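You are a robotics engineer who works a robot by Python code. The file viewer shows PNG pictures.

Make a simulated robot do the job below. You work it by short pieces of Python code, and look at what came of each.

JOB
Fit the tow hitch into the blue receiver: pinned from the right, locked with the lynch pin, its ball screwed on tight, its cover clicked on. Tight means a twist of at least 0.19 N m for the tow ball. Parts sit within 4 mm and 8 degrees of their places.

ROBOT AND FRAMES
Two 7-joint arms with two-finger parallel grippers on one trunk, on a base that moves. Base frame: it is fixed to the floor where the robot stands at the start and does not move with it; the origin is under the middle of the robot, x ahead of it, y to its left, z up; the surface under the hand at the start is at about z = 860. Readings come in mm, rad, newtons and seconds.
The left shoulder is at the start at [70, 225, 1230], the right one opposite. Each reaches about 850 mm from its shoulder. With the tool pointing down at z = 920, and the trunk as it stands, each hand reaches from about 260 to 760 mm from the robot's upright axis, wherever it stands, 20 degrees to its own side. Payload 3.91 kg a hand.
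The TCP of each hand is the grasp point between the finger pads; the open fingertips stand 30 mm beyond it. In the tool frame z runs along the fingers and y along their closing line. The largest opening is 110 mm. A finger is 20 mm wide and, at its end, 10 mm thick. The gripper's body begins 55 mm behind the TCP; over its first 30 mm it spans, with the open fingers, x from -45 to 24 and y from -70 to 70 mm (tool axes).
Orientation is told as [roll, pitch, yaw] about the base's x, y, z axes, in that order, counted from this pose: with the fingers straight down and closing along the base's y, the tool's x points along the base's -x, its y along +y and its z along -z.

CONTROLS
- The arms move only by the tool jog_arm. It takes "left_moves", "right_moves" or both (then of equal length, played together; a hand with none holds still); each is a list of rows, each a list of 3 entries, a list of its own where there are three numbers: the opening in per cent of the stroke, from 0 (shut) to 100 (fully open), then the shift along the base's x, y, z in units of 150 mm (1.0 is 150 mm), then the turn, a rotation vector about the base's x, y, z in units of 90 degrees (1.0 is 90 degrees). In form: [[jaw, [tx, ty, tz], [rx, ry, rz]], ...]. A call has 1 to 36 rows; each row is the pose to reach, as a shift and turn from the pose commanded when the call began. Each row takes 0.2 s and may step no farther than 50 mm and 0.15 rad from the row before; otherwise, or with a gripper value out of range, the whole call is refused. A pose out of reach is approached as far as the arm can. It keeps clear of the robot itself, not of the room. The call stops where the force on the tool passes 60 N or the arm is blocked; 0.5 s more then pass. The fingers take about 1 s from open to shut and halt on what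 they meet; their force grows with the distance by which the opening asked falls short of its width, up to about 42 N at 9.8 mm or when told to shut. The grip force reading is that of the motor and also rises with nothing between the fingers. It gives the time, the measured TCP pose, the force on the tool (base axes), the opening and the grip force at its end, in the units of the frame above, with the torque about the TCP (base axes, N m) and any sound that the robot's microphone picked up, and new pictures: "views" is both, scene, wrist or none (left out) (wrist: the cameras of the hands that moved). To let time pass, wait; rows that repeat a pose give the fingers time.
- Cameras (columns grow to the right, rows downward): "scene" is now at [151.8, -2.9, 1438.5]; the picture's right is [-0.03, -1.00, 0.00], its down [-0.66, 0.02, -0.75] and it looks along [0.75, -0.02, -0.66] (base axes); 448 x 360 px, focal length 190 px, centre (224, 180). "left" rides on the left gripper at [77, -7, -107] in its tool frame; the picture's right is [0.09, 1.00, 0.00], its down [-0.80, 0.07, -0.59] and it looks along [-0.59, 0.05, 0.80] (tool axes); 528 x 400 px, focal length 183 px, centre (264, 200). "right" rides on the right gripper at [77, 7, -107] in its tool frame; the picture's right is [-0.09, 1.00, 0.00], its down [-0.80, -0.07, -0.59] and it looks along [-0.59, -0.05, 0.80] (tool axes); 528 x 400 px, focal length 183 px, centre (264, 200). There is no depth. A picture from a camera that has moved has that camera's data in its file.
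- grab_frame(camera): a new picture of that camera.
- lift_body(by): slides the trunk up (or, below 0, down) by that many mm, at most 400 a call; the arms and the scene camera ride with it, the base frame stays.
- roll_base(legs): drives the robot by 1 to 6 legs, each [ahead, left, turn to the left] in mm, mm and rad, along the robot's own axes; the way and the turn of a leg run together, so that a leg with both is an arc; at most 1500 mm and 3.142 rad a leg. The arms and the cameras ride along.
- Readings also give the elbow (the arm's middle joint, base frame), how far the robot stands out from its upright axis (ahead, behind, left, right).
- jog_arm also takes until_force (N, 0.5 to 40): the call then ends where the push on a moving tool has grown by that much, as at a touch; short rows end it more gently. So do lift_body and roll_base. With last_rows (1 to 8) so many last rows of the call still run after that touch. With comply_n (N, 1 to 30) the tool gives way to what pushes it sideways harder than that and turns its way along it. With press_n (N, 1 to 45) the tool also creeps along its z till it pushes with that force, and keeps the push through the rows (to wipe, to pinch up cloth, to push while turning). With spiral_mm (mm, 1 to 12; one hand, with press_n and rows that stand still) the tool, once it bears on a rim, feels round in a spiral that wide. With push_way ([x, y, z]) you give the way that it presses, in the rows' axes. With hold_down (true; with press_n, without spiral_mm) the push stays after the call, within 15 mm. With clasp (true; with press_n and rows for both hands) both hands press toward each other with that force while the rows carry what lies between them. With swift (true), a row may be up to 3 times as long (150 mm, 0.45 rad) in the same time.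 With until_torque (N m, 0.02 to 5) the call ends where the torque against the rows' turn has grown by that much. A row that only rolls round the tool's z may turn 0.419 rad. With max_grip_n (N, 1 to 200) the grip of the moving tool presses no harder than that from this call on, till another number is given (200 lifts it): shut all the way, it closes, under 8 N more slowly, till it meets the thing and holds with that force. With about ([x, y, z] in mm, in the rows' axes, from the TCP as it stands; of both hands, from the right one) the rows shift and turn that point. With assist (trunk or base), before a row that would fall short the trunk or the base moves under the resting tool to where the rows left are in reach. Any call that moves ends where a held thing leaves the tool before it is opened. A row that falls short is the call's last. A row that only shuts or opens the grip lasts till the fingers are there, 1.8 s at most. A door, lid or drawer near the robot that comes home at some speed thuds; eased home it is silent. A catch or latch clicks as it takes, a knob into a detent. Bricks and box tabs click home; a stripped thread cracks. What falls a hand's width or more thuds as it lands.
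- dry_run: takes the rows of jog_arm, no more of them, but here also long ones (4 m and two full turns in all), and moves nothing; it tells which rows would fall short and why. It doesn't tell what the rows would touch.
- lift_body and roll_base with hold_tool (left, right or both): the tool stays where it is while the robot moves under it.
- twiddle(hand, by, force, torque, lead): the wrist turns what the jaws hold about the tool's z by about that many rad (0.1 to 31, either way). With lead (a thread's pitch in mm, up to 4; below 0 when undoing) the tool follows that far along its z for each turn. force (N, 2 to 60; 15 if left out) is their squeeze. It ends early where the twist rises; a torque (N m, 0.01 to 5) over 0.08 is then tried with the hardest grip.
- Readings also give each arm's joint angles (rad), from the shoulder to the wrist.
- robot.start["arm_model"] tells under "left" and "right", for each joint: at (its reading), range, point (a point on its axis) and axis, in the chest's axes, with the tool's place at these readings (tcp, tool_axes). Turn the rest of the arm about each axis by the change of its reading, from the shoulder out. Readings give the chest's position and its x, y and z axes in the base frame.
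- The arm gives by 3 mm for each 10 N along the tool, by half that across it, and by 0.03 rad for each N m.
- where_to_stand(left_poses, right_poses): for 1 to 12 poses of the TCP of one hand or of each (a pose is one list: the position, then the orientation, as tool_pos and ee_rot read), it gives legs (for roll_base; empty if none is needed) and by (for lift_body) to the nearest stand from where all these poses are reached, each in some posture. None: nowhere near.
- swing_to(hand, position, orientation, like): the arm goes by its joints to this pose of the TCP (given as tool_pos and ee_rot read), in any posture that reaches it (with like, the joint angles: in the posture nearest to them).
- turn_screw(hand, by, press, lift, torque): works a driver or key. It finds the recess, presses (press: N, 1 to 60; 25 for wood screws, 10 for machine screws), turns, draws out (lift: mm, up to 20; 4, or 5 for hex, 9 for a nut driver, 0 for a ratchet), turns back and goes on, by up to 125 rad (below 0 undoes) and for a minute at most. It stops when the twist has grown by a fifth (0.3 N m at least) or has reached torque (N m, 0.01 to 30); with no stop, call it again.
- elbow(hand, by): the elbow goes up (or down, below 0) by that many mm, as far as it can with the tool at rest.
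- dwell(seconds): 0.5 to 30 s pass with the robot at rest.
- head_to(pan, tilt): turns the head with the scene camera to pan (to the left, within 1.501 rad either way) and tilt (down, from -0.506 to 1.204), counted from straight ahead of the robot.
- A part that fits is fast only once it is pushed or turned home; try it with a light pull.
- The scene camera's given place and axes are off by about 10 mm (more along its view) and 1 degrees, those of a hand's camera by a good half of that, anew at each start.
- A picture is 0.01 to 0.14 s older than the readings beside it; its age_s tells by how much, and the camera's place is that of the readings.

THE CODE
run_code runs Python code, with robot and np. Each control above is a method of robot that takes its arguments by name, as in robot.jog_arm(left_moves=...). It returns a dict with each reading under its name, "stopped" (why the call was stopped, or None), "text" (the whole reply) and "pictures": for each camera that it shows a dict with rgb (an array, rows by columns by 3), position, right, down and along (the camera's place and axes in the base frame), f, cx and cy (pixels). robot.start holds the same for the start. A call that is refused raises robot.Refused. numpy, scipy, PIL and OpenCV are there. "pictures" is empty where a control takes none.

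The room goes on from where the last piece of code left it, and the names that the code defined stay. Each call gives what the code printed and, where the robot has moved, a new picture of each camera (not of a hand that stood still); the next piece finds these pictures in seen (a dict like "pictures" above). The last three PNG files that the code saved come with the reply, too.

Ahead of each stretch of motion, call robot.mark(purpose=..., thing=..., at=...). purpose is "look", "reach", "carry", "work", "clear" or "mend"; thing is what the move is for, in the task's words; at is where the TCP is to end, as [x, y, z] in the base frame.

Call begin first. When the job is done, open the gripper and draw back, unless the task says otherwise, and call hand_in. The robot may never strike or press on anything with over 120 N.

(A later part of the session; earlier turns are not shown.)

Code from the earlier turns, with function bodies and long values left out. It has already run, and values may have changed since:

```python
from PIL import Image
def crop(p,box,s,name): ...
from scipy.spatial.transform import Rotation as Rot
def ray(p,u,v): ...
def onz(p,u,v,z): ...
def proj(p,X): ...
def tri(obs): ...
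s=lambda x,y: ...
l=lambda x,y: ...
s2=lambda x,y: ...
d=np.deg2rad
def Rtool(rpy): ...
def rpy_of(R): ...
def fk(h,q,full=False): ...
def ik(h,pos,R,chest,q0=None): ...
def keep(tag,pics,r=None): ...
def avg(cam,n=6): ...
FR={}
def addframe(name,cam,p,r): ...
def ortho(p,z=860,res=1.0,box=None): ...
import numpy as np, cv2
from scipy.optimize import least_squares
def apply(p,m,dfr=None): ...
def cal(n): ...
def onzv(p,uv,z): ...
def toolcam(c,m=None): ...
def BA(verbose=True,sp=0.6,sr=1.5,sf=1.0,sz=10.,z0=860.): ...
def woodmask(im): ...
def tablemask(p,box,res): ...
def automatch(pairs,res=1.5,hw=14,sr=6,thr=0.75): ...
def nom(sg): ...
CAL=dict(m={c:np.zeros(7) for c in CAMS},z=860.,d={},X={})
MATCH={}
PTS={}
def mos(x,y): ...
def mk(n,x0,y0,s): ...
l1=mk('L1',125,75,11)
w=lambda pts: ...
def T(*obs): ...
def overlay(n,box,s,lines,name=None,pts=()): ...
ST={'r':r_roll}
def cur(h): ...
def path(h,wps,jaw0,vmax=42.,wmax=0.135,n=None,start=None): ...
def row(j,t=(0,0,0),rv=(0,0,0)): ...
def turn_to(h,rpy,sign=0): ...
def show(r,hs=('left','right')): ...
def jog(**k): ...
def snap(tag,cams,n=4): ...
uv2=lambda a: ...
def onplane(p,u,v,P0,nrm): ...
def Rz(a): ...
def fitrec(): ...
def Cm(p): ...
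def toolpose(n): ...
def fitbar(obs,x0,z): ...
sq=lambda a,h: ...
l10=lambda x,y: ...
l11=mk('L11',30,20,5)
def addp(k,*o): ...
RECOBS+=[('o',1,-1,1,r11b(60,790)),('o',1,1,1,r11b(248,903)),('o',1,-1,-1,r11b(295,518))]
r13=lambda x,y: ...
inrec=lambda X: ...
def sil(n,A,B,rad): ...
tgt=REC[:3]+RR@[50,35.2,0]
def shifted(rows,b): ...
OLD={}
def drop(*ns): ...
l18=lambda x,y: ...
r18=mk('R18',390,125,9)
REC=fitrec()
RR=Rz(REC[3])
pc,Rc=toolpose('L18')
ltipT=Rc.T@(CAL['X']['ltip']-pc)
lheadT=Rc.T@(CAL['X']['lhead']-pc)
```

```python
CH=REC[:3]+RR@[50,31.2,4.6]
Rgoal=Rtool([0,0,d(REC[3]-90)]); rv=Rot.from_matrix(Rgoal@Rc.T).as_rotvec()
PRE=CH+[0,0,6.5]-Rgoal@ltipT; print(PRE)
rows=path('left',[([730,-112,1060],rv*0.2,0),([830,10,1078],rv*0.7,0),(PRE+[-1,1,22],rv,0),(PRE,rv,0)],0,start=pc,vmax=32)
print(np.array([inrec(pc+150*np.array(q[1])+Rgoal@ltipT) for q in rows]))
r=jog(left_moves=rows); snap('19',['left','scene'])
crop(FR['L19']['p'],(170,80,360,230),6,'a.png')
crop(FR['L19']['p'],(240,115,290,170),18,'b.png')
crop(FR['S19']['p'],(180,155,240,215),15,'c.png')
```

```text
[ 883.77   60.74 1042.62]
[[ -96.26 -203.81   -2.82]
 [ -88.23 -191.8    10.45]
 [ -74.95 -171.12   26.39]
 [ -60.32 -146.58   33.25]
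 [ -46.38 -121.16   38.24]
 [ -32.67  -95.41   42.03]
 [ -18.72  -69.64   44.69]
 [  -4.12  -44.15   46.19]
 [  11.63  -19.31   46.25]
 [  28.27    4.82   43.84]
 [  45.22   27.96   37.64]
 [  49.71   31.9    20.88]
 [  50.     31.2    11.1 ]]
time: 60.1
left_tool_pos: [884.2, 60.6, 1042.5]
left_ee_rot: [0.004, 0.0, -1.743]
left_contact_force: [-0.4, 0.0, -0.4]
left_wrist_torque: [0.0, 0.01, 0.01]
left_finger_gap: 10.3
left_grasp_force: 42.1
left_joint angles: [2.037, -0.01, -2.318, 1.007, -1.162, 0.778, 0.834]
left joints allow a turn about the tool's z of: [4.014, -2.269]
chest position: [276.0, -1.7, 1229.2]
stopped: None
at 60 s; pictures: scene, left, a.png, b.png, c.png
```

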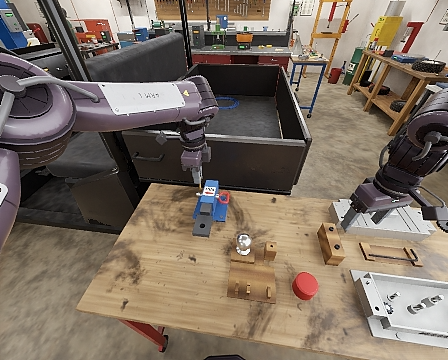

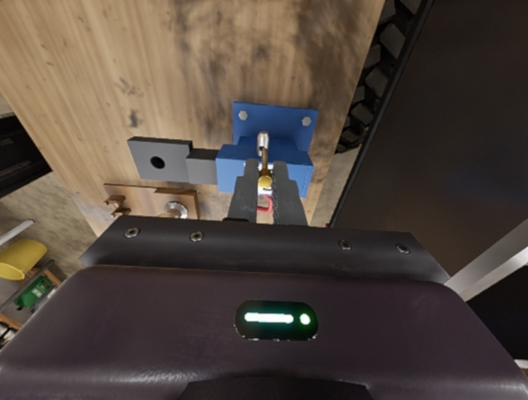

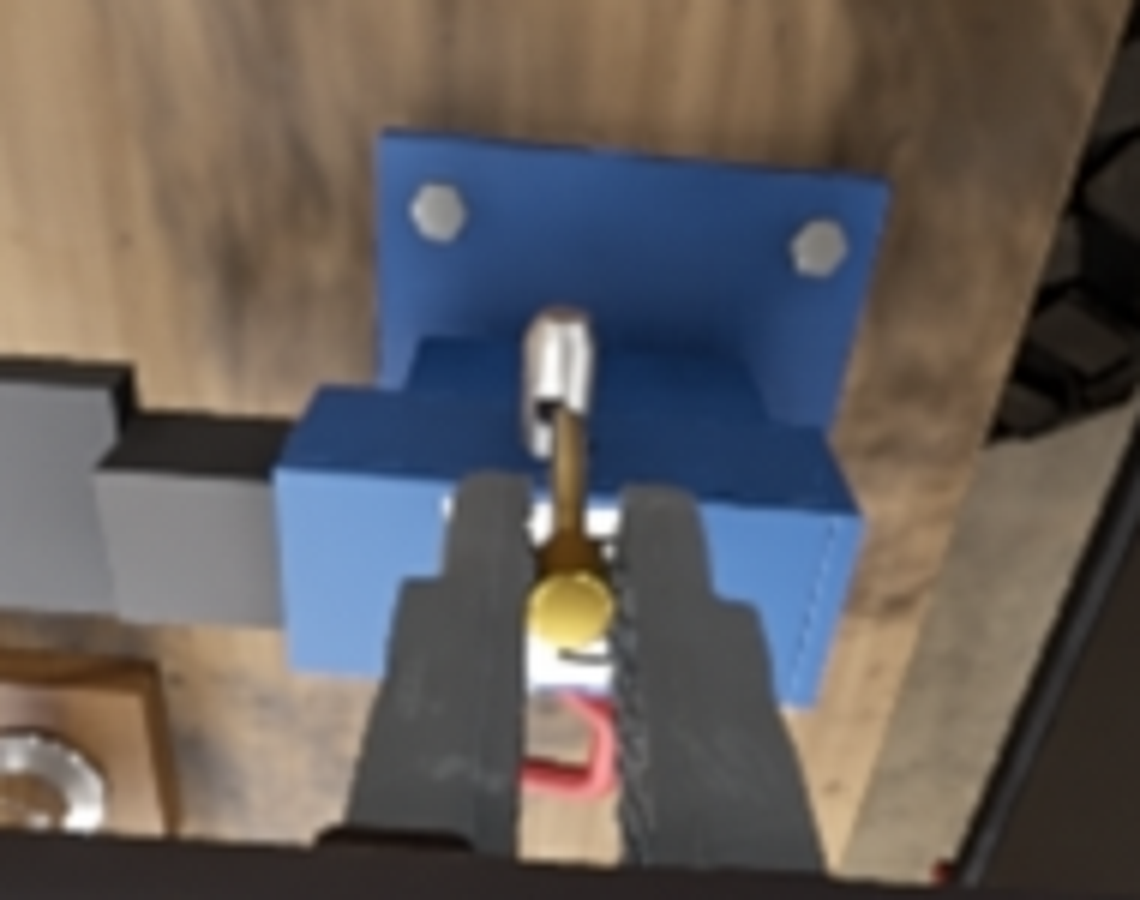

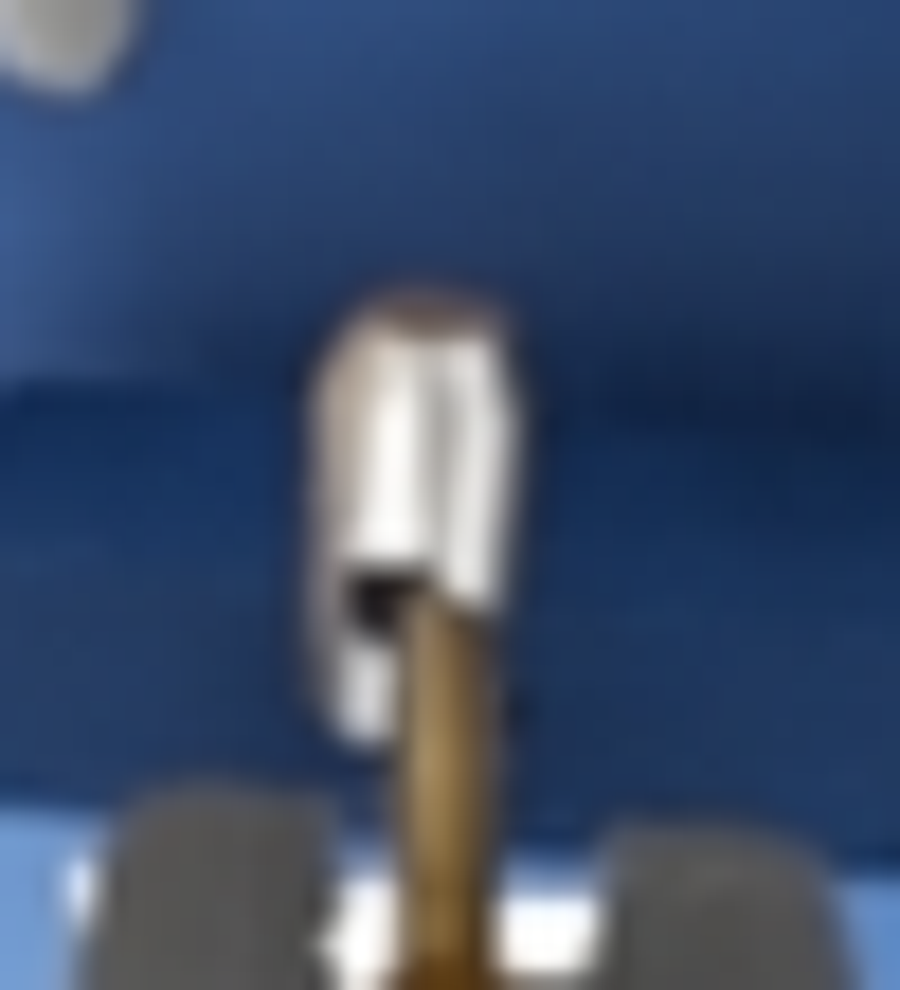

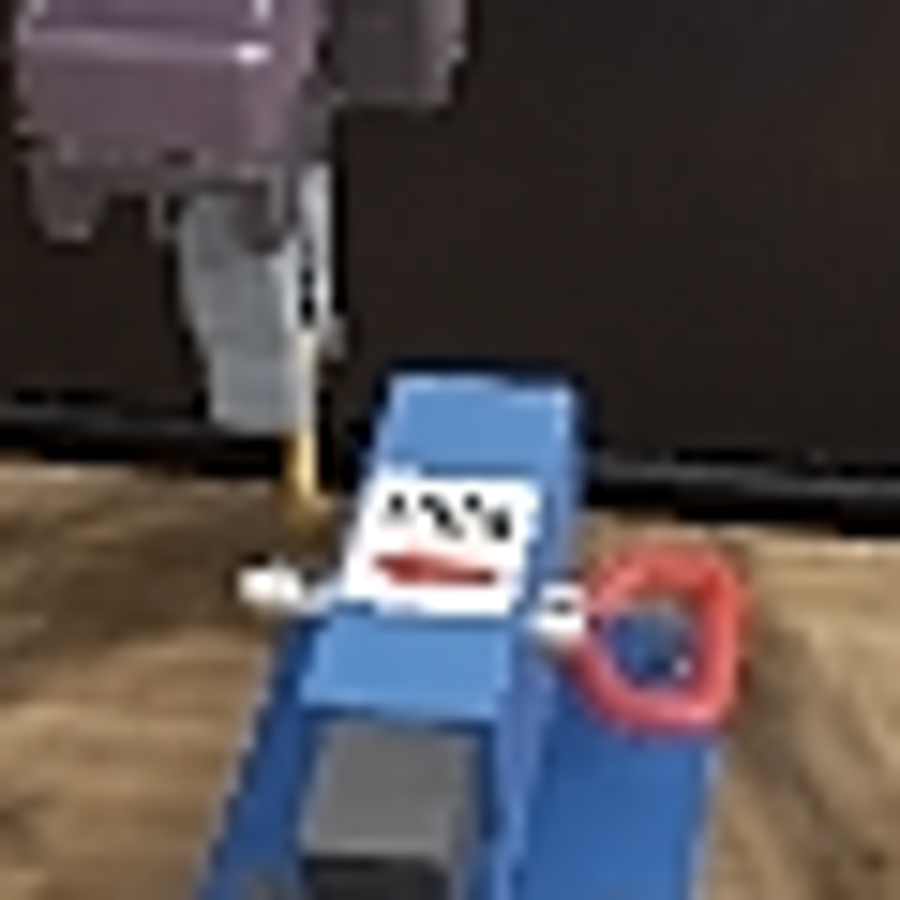

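```python
l19=mk('L19',170,80,6);l19b=mk('L19',240,115,18)
addp('top_nl',l19(274,465));addp('top_fl',l19(862,517));addp('top_fr',l19(815,709))
addp('boltNL',l19(439,212),l11(631,446),l1(743,345));addp('boltFL',l19(819,248),l11(698,756),l1(731,767))
automatch([('L19',n) for n in ('L1','R1','S1','L8','L11')]+[('S19','S1')]); BA(sz=1.5,verbose=False)
RECOBS+=[('o',0,1,1,l19(274,465)),('o',1,1,1,l19(862,517)),('o',1,-1,1,l19(815,709)),('o',0,-1,1,l19(291,670)),('o',0,1,-1,l19(320,386))]
zt=CAL['z']; REC=fitrec(); RR=Rz(REC[3])
pc,Rc=toolpose('L19'); print(pc,rpy_of(Rc)*1000,CAL['d']['L19'])
print('tip',inrec(pc+Rc@ltipT),(proj(toolcam('left'),ltipT)-[240,115])*18)
for nm,uv,z in (('hole',(394,603),4.6),('holeleft',(345,600),3.8),('holetop',(395,558),4.6),('edgeL',(308,500),-1.5),('edgeR',(518,510),-1.5),('end',(425,310),-1.5)):
    print(nm,inrec(onz(cal('L19'),*l19b(*uv)[1],REC[2]+z)))
print('ball hole',inrec(onz(cal('L19'),157,162.5,REC[2]-1.5)))
# render the handle as capsules and compare with red masks
ring=np.array([(-1,-62),(-18.5,-74),(-18.5,-89),(-14,-94),(14,-94),(18.5,-89),(18.5,-74),(1,-62)],float)
def ringdist(p,box,W):
    u,v=np.meshgrid(np.arange(box[0],box[2])+.5,np.arange(box[1],box[3])+.5)
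    Dn=p['along']+(u[...,None]-p['cx'])/p['f']*p['right']+(v[...,None]-p['cy'])/p['f']*p['down'];Dn/=np.linalg.norm(Dn,axis=-1,keepdims=True)
    Q=np.concatenate([np.linspace(a,b,25) for a,b in zip(W[:-1],W[1:])])-p['position']
    return np.sqrt(np.maximum((Q*Q).sum(1)-(Dn@Q.T)**2,0)).min(-1)
def ringW(x,y,roll): return REC[:3]+np.array([[x+b*np.cos(roll),y+a,-1.5+b*np.sin(roll)] for b,a in ring])@RR.T
R19=avg('right'); addframe('R19','right',R19,ST['r']); CAL['d']['R19']=np.zeros(6)
automatch([('R19','R16'),('R19','R1')]); BA(sz=1.5,verbose=False)
ims=[]
for roll in (0,9):
    W=ringW(49.5,31.2,d(roll))
    ims.append(np.hstack([overlay('R19',(415,228,465,278),12,[W]),overlay('S19',(205,180,235,210),20,[W]),overlay('L19',(245,180,285,220),15,[W])]))
Image.fromarray(np.vstack(ims)).save('a.png')
```

```text
{'L19-L1': 9, 'L19-S1': 9, 'L19-L8': 5, 'L19-L11': 5, 'S19-S1': 58}
rec [829.11  35.14 944.24  -9.96  21.3   16.09 105.51] 0.443701960638505
[ 884.93   60.69 1041.76] [    1.88     0.04 -1745.92] [-0.45  0.16  0.35  0.09  0.84 -0.16]
tip [51.12 31.46 10.32] [[449.46 612.74]]
hole [47.9  29.58  4.6 ]
holeleft [44.89 29.21  3.8 ]
holetop [47.73 32.41  4.6 ]
edgeL [42.17 33.37 -1.5 ]
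edgeR [55.25 33.87 -1.5 ]
end [48.44 45.51 -1.5 ]
ball hole [-75.68  -0.8   -1.5 ]
{'R19-R16': 15, 'R19-R1': 15}
at 60 s; pictures: a.png
```

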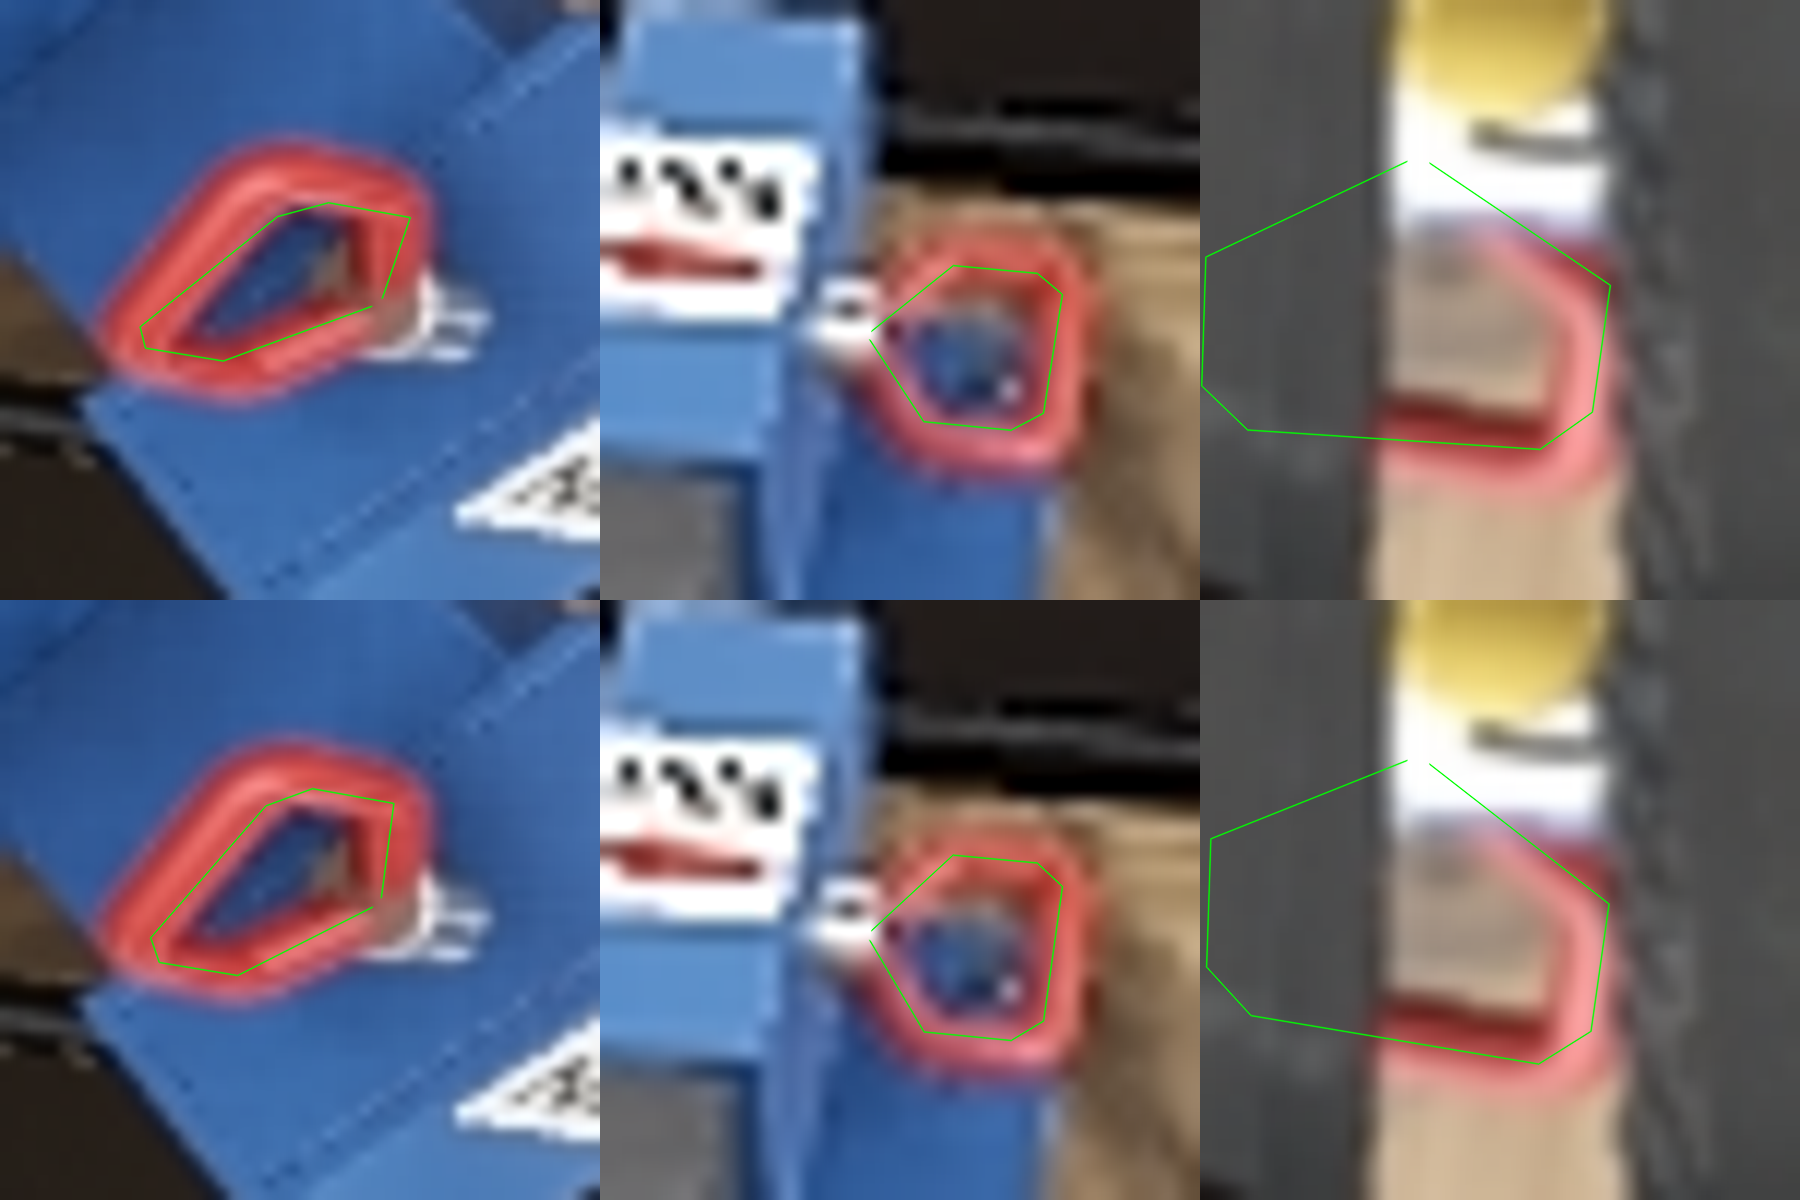

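```python
def redm(p,box):
    f=p['rgb'][box[1]:box[3],box[0]:box[2]].astype(float); return np.clip((f[...,0]-f[...,1]-20)/70,0,1)
# shape from the close view R11 (pin at rest on its stand)
def shape(s): return np.array([(-1,s[0]),(-s[4],s[1]),(-s[4],s[2]),(-s[5],s[3]),(s[5],s[3]),(s[4],s[2]),(s[4],s[1]),(1,s[0])],float)
bx11=(240,138,295,182);p11=cal('R11');PH=CAL['X']['pinhole']-[0,0,6.1]
m11=np.clip((p11['rgb'][138:182,240:295].astype(float)@[1,-1,0]-45)/50,0,1)
def f(s):
    W=PH+np.array([[b+s[7],a,0] for b,a in shape(s)])@Rz(-10.1).T
    return (np.clip((s[6]-ringdist(p11,bx11,W))/1.5+.5,0,1)-m11).ravel()
o=least_squares(f,[-63,-74,-90,-94,18.5,15,4.5,0],diff_step=1e-2,x_scale=1); sh=o.x; print(sh,np.sqrt(np.mean(o.fun**2)))
ring=shape(sh)
def fitring(views,x0=(49,29.5,7,-1.8)):
    def f(x):
        W=ringW(x[0],x[1],d(x[2]))+[0,0,x[3]+1.5]
        return np.r_[np.concatenate([(np.clip((sh[6]-ringdist(cal(n),b,W))/w_+.5,0,1)-redm(cal(n),b)).ravel() for n,b,w_ in views]),(x[3]+1.8)/2]
    o=least_squares(f,x0,diff_step=1e-2); print('x,y,roll,z',o.x,np.sqrt(np.mean(o.fun**2))); return o.x
fitring([('R19',(420,236,455,265),2.5),('S19',(216,188,233,206),4)])
fitring([('R19',(420,236,455,265),2.5)]);fitring([('S19',(216,188,233,206),4)])
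Image.fromarray(np.hstack([OLD['S16']['p']['rgb'][180:210,205:235],OLD['S18']['p']['rgb'][180:210,205:235],FR['S19']['p']['rgb'][180:210,205:235]])).resize((1500,500),Image.BICUBIC).save('a.png')
```

```text
[-62.05 -71.64 -90.39 -94.57  18.85  14.3    4.44  -0.06] 0.1453263218119043
x,y,roll,z [49.28 30.06 11.   -2.65] 0.1359575886008343
x,y,roll,z [49.19 30.04 10.86 -2.65] 0.11826088763915212
x,y,roll,z [49.13 29.91 10.39 -1.96] 0.18136154420140183
at 60 s; pictures: a.png
```

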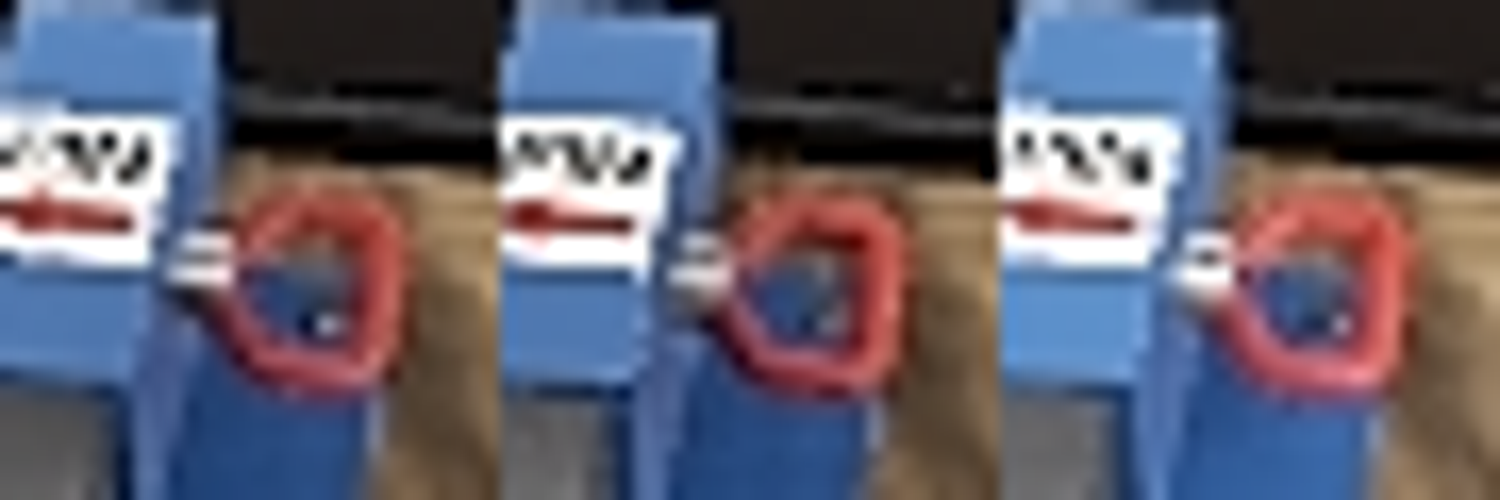

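```python
pc,Rc=toolpose('L19')
AX=REC[:3]+RR@[48.9,29.8,-1.3]
def lpose(tilt,s,ax=None):
    """tool pose with the lynch pin's tip s mm above the pin's axis, leaning by tilt deg"""
    Rt=Rot.from_rotvec(-d(tilt)*RR[:,1]).as_matrix(); R=Rt@Rgoal
    return (AX if ax is None else ax)+Rt@[0,0,s]-R@ltipT,R
def rel(j,p,R): return row(j,p-pc,Rot.from_matrix(R@Rc.T).as_rotvec())
p1,R1_=lpose(10,8.3); rv=Rot.from_matrix(R1_@Rc.T).as_rotvec()
rows=[row(0,(p1-pc)*a,rv*a) for a in (0.12,0.37,0.65,0.88,1)]
r=jog(left_moves=rows); snap('20',['left','scene'],6)
crop(FR['L20']['p'],(170,80,360,230),6,'a.png')
crop(FR['L20']['p'],(240,115,290,170),18,'b.png')
crop(FR['S20']['p'],(180,155,240,215),15,'c.png')
```

```text
time: 61.4
left_tool_pos: [864.2, 63.4, 1037.8]
left_ee_rot: [0.176, -0.008, -1.743]
left_contact_force: [-0.3, -1.0, -0.5]
left_wrist_torque: [-0.01, 0.02, 0.0]
left_finger_gap: 10.3
left_grasp_force: 42.1
left_joint angles: [2.086, 0.204, -2.176, 1.372, -1.068, 0.443, 1.016]
left joints allow a turn about the tool's z of: [4.189, -2.094]
chest position: [275.5, -1.3, 1229.3]
stopped: None
at 61 s; pictures: scene, left, a.png, b.png, c.png
```

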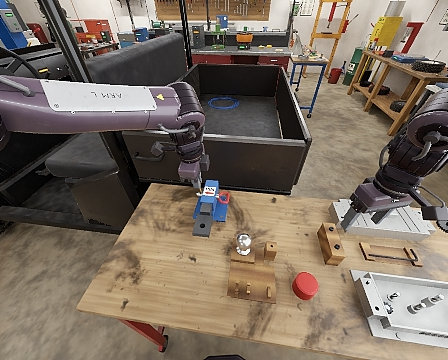

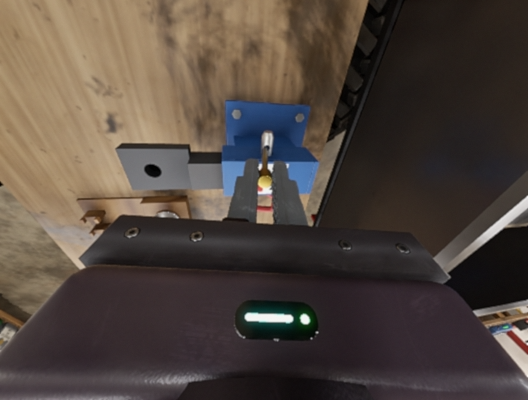

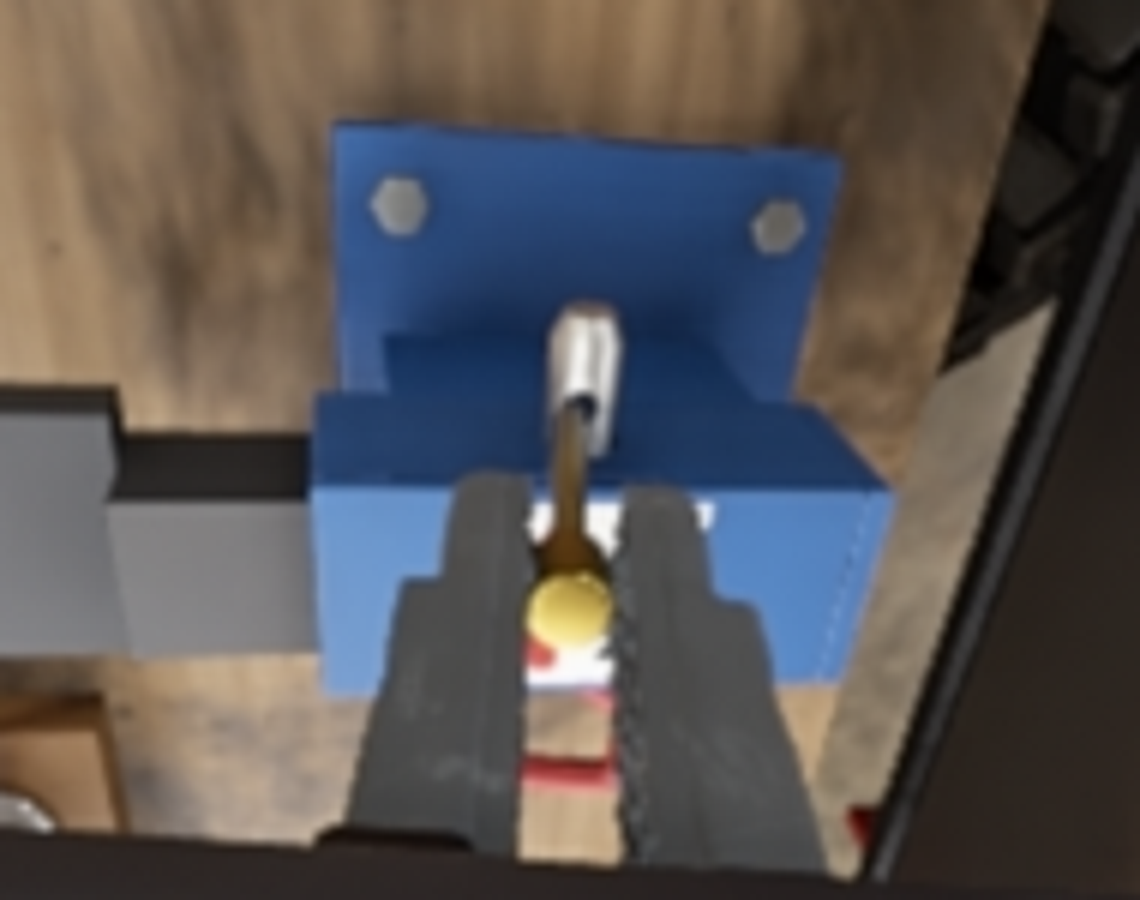

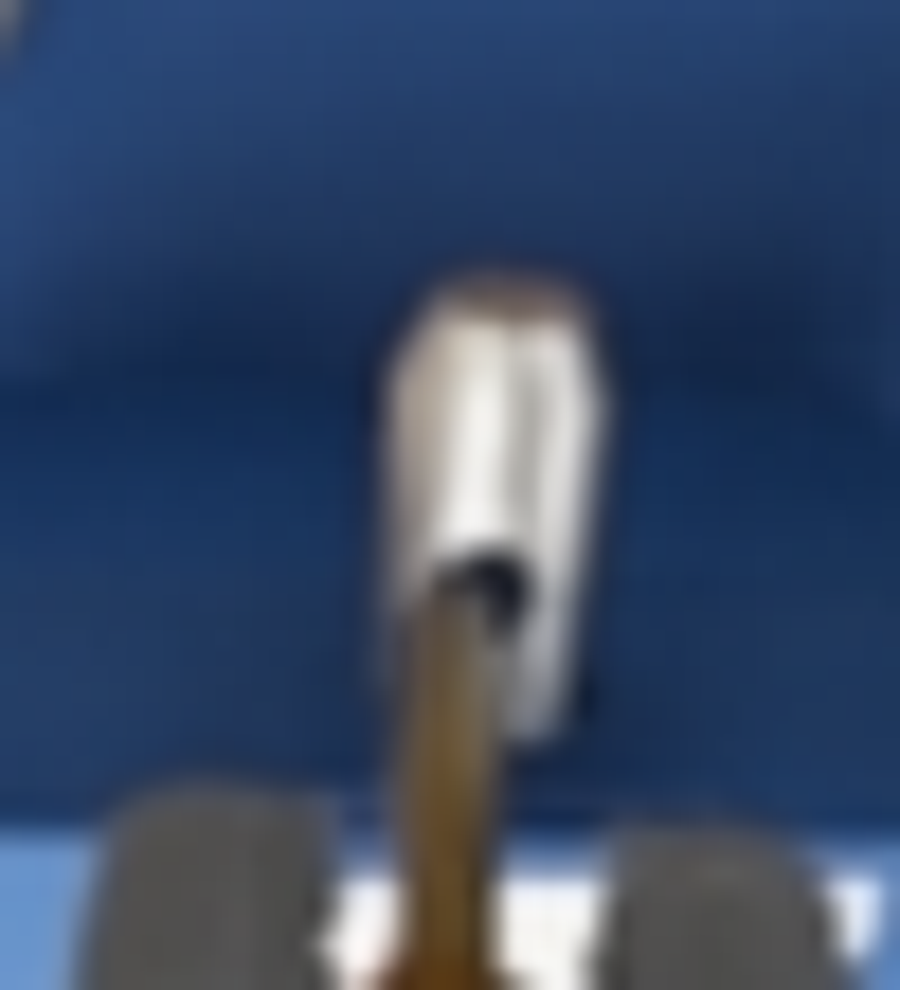

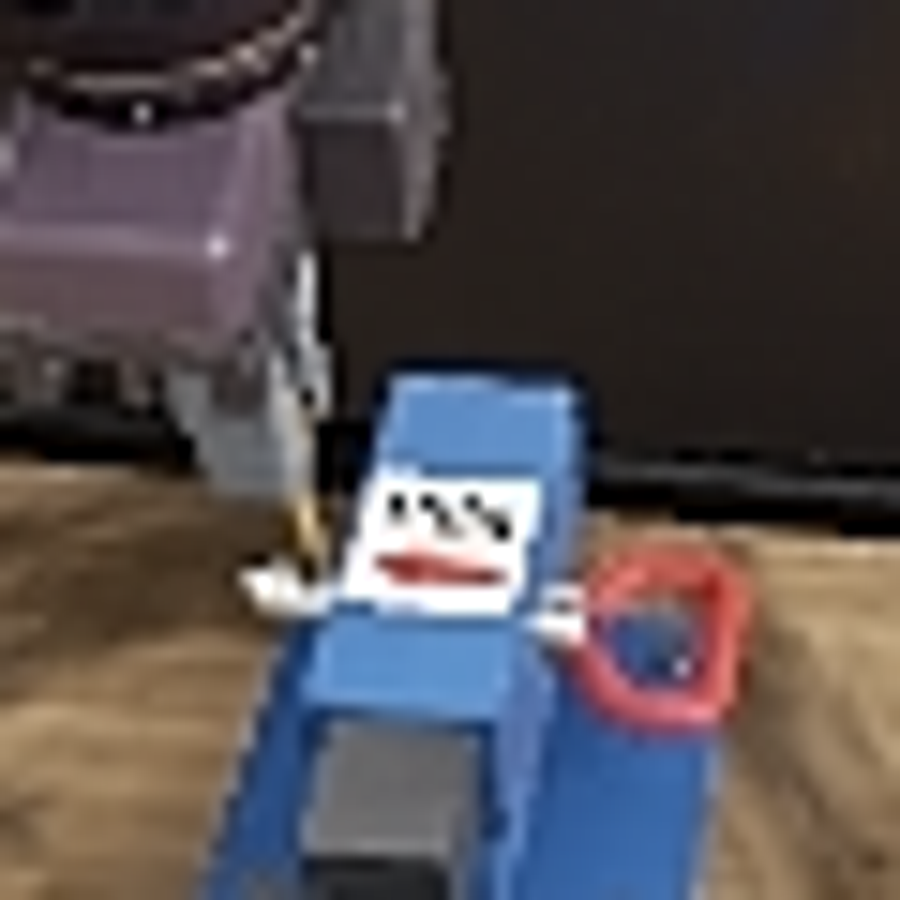

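```python
drop('S20')
l20=mk('L20',170,80,6);l20b=mk('L20',240,115,18)
addp('top_nl',l20(311,484));addp('top_fl',l20(893,491));addp('top_fr',l20(845,685));addp('boltNL',l20(399,206));addp('boltFL',l20(778,227))
addp('top_nr',l20(326,697),l19(291,670),l1(117,203))
automatch([('L20',n) for n in ('L1','S1','L19')]); BA(sz=1.5,verbose=False)
pc,Rc=toolpose('L20'); print(pc,p1,rpy_of(Rc)*1000,rpy_of(R1_)*1000,CAL['d']['L20'])
Hh=onz(cal('L20'),*l20b(481,594)[1],REC[2]+4.6)
print('tip',inrec(pc+Rc@ltipT),'hole',inrec(Hh),'hole-tip in tool',Rc.T@(Hh-pc)-ltipT)
print(inrec(T(l20b(481,594),l19b(394,603))[0]))
print(inrec(T(l20b(513,297),l19b(425,310))[0]))
```

```text
{'L20-L1': 11, 'L20-S1': 11, 'L20-L19': 14}
[ 864.43   62.41 1037.49] [ 866.28   62.27 1036.92] [  175.22    -4.78 -1745.42] [  174.53     0.08 -1745.  ] [-0.56  0.87 -0.05  1.39  1.25 -0.11]
tip [45.67 29.19  7.47] hole [47.98 29.21  4.6 ] hole-tip in tool [0.04 1.78 3.23]
[47.93 29.34  4.82]
[48.37 46.64  3.52]
at 61 s; pictures: none, as the robot has not moved
```

```python
robot.mark(purpose='work',thing='lynch pin',at=(REC[:3]+RR@[49,34.5,37]).tolist())
rows=[row(0,Rc@[0.1,y,z]) for y,z in ((1.6,0.3),(1.9,1),(1.9,2.5),(1.8,4.5),(1.8,7),(1.8,10),(1.8,14),(1.8,18),(1.8,22))]
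r=jog(left_moves=rows,until_force=3.5); snap('21',['left','scene'],6)
crop(FR['L21']['p'],(225,115,305,200),12,'b.png')
crop(FR['S21']['p'],(180,155,240,215),15,'c.png')
p_,R_=toolpose('L21');print(inrec(p_+R_@ltipT))
```

```text
time: 63.6
left_tool_pos: [869.2, 62.3, 1014.6]
left_ee_rot: [0.174, -0.008, -1.743]
left_contact_force: [0.1, -0.7, 0.2]
left_wrist_torque: [-0.03, -0.01, 0.01]
left_finger_gap: 10.3
left_grasp_force: 41.8
left_joint angles: [2.037, 0.19, -2.189, 1.34, -1.044, 0.417, 1.009]
left joints allow a turn about the tool's z of: [4.189, -2.269]
chest position: [275.8, -1.5, 1229.3]
stopped: None
[ 51.88  30.35 -14.83]
at 64 s; pictures: scene, left, b.png, c.png
```

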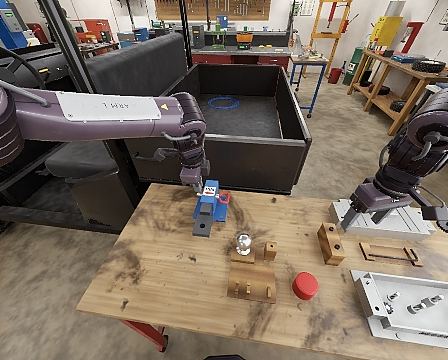

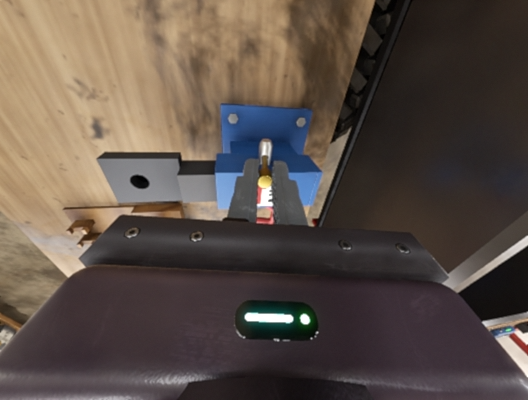

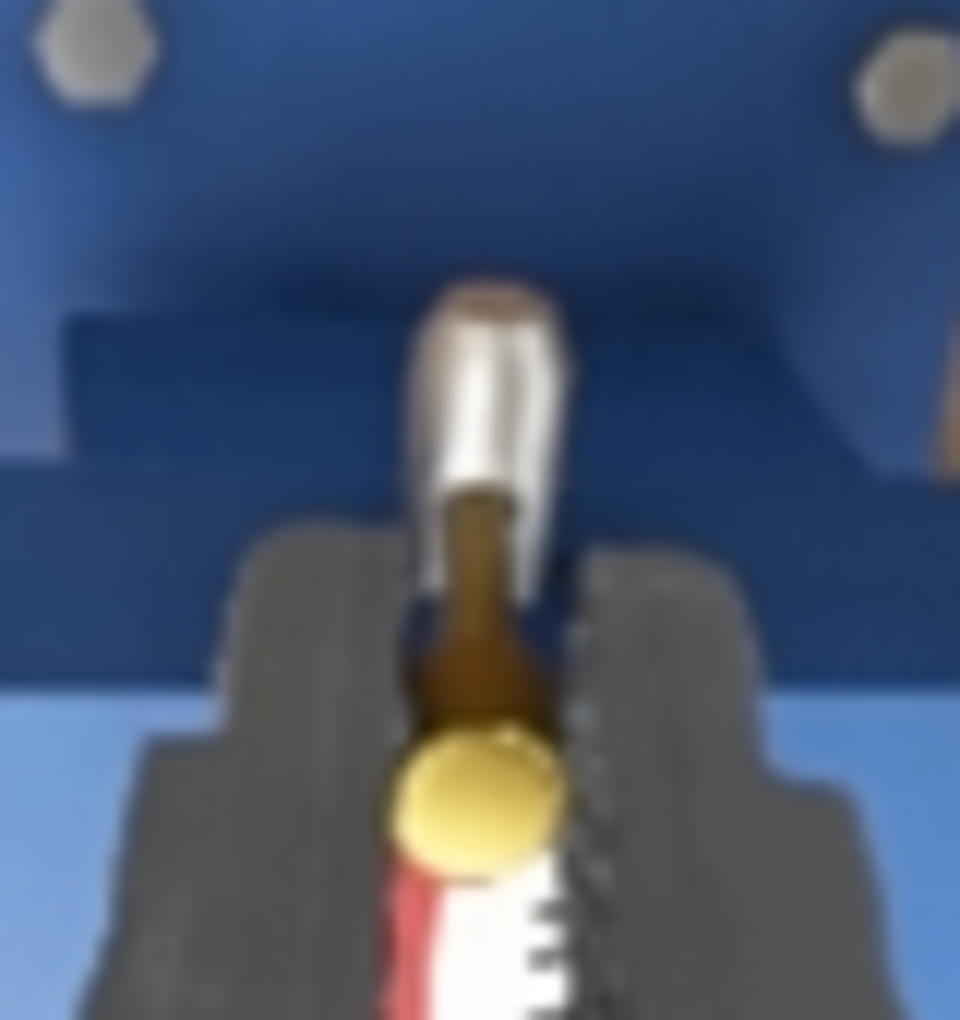

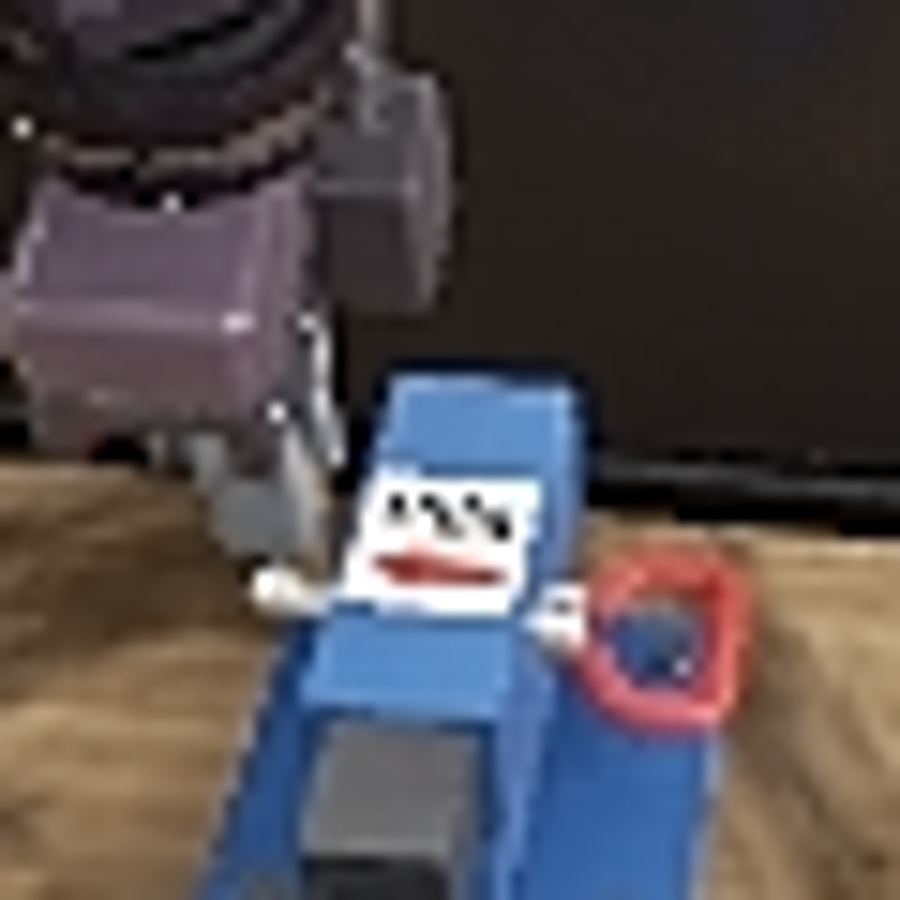

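```python
drop('S21')
l21=mk('L21',225,115,12)
addp('boltNL',l21(96,45));addp('boltFL',l21(913,88))
automatch([('L21',n) for n in ('L1','S1','L19','L20')]); BA(sz=1.5,verbose=False)
pc,Rc=toolpose('L21'); print(inrec(pc+Rc@ltipT))
s0=(pc+Rc@ltipT-AX)@(-Rc[:,2]); ax0=pc+Rc@ltipT+s0*Rc[:,2]; print(s0,inrec(ax0))
ax1=REC[:3]+RR@[49.3,30.8,-1.3]
rows=[]
for a,s_ in [(0.08,1),(0.22,3),(0.4,6),(0.58,9),(0.76,12),(0.9,16),(1,20),(1,25),(1,30),(1,33),(1,35),(1,36.5),(1,38),(1,39.5),(1,41),(1,42),(1,42)]:
    rows.append(rel(0,*lpose(10-12*a,s0-s_,ax0+(ax1-ax0)*a)))
r=jog(left_moves=rows,until_force=12); snap('22',['left','scene','right'],6)
crop(FR['L22']['p'],(205,115,325,230),9,'a.png')
crop(FR['S22']['p'],(180,155,240,215),15,'b.png')
crop(FR['R22']['p'],(400,205,510,300),10,'c.png')
p_,R_=toolpose('L22');print(inrec(p_+R_@lheadT))
```

```text
{'L21-L1': 8, 'L21-S1': 10, 'L21-L19': 11, 'L21-L20': 11}
[ 51.61  29.92 -14.87]
-13.834721010223323 [49.24 30.02 -1.24]
time: 67.7
left_tool_pos: [885.5, 59.5, 980.7]
left_ee_rot: [-0.035, 0.001, -1.747]
left_contact_force: [-0.2, -0.1, 1.5]
left_wrist_torque: [0.0, 0.02, -0.03]
left_finger_gap: 10.3
left_grasp_force: 42.1
left_joint angles: [1.874, -0.042, -2.295, 0.894, -1.183, 0.709, 0.778]
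left joints allow a turn about the tool's z of: [4.014, -2.443]
chest position: [275.0, -1.5, 1230.3]
stopped in row 17 (left hand): the force on the tool changed by as much as was asked; the commanded pose now lies on the row's line, as far along as the tool got
stopped: stopped in row 17 (left hand): the force on the tool changed by as much as was asked; the commanded pose now lies on the row's line, as far along as the tool got
[51.27 29.93 14.88]
at 68 s; pictures: scene, left, a.png, b.png, c.png
```

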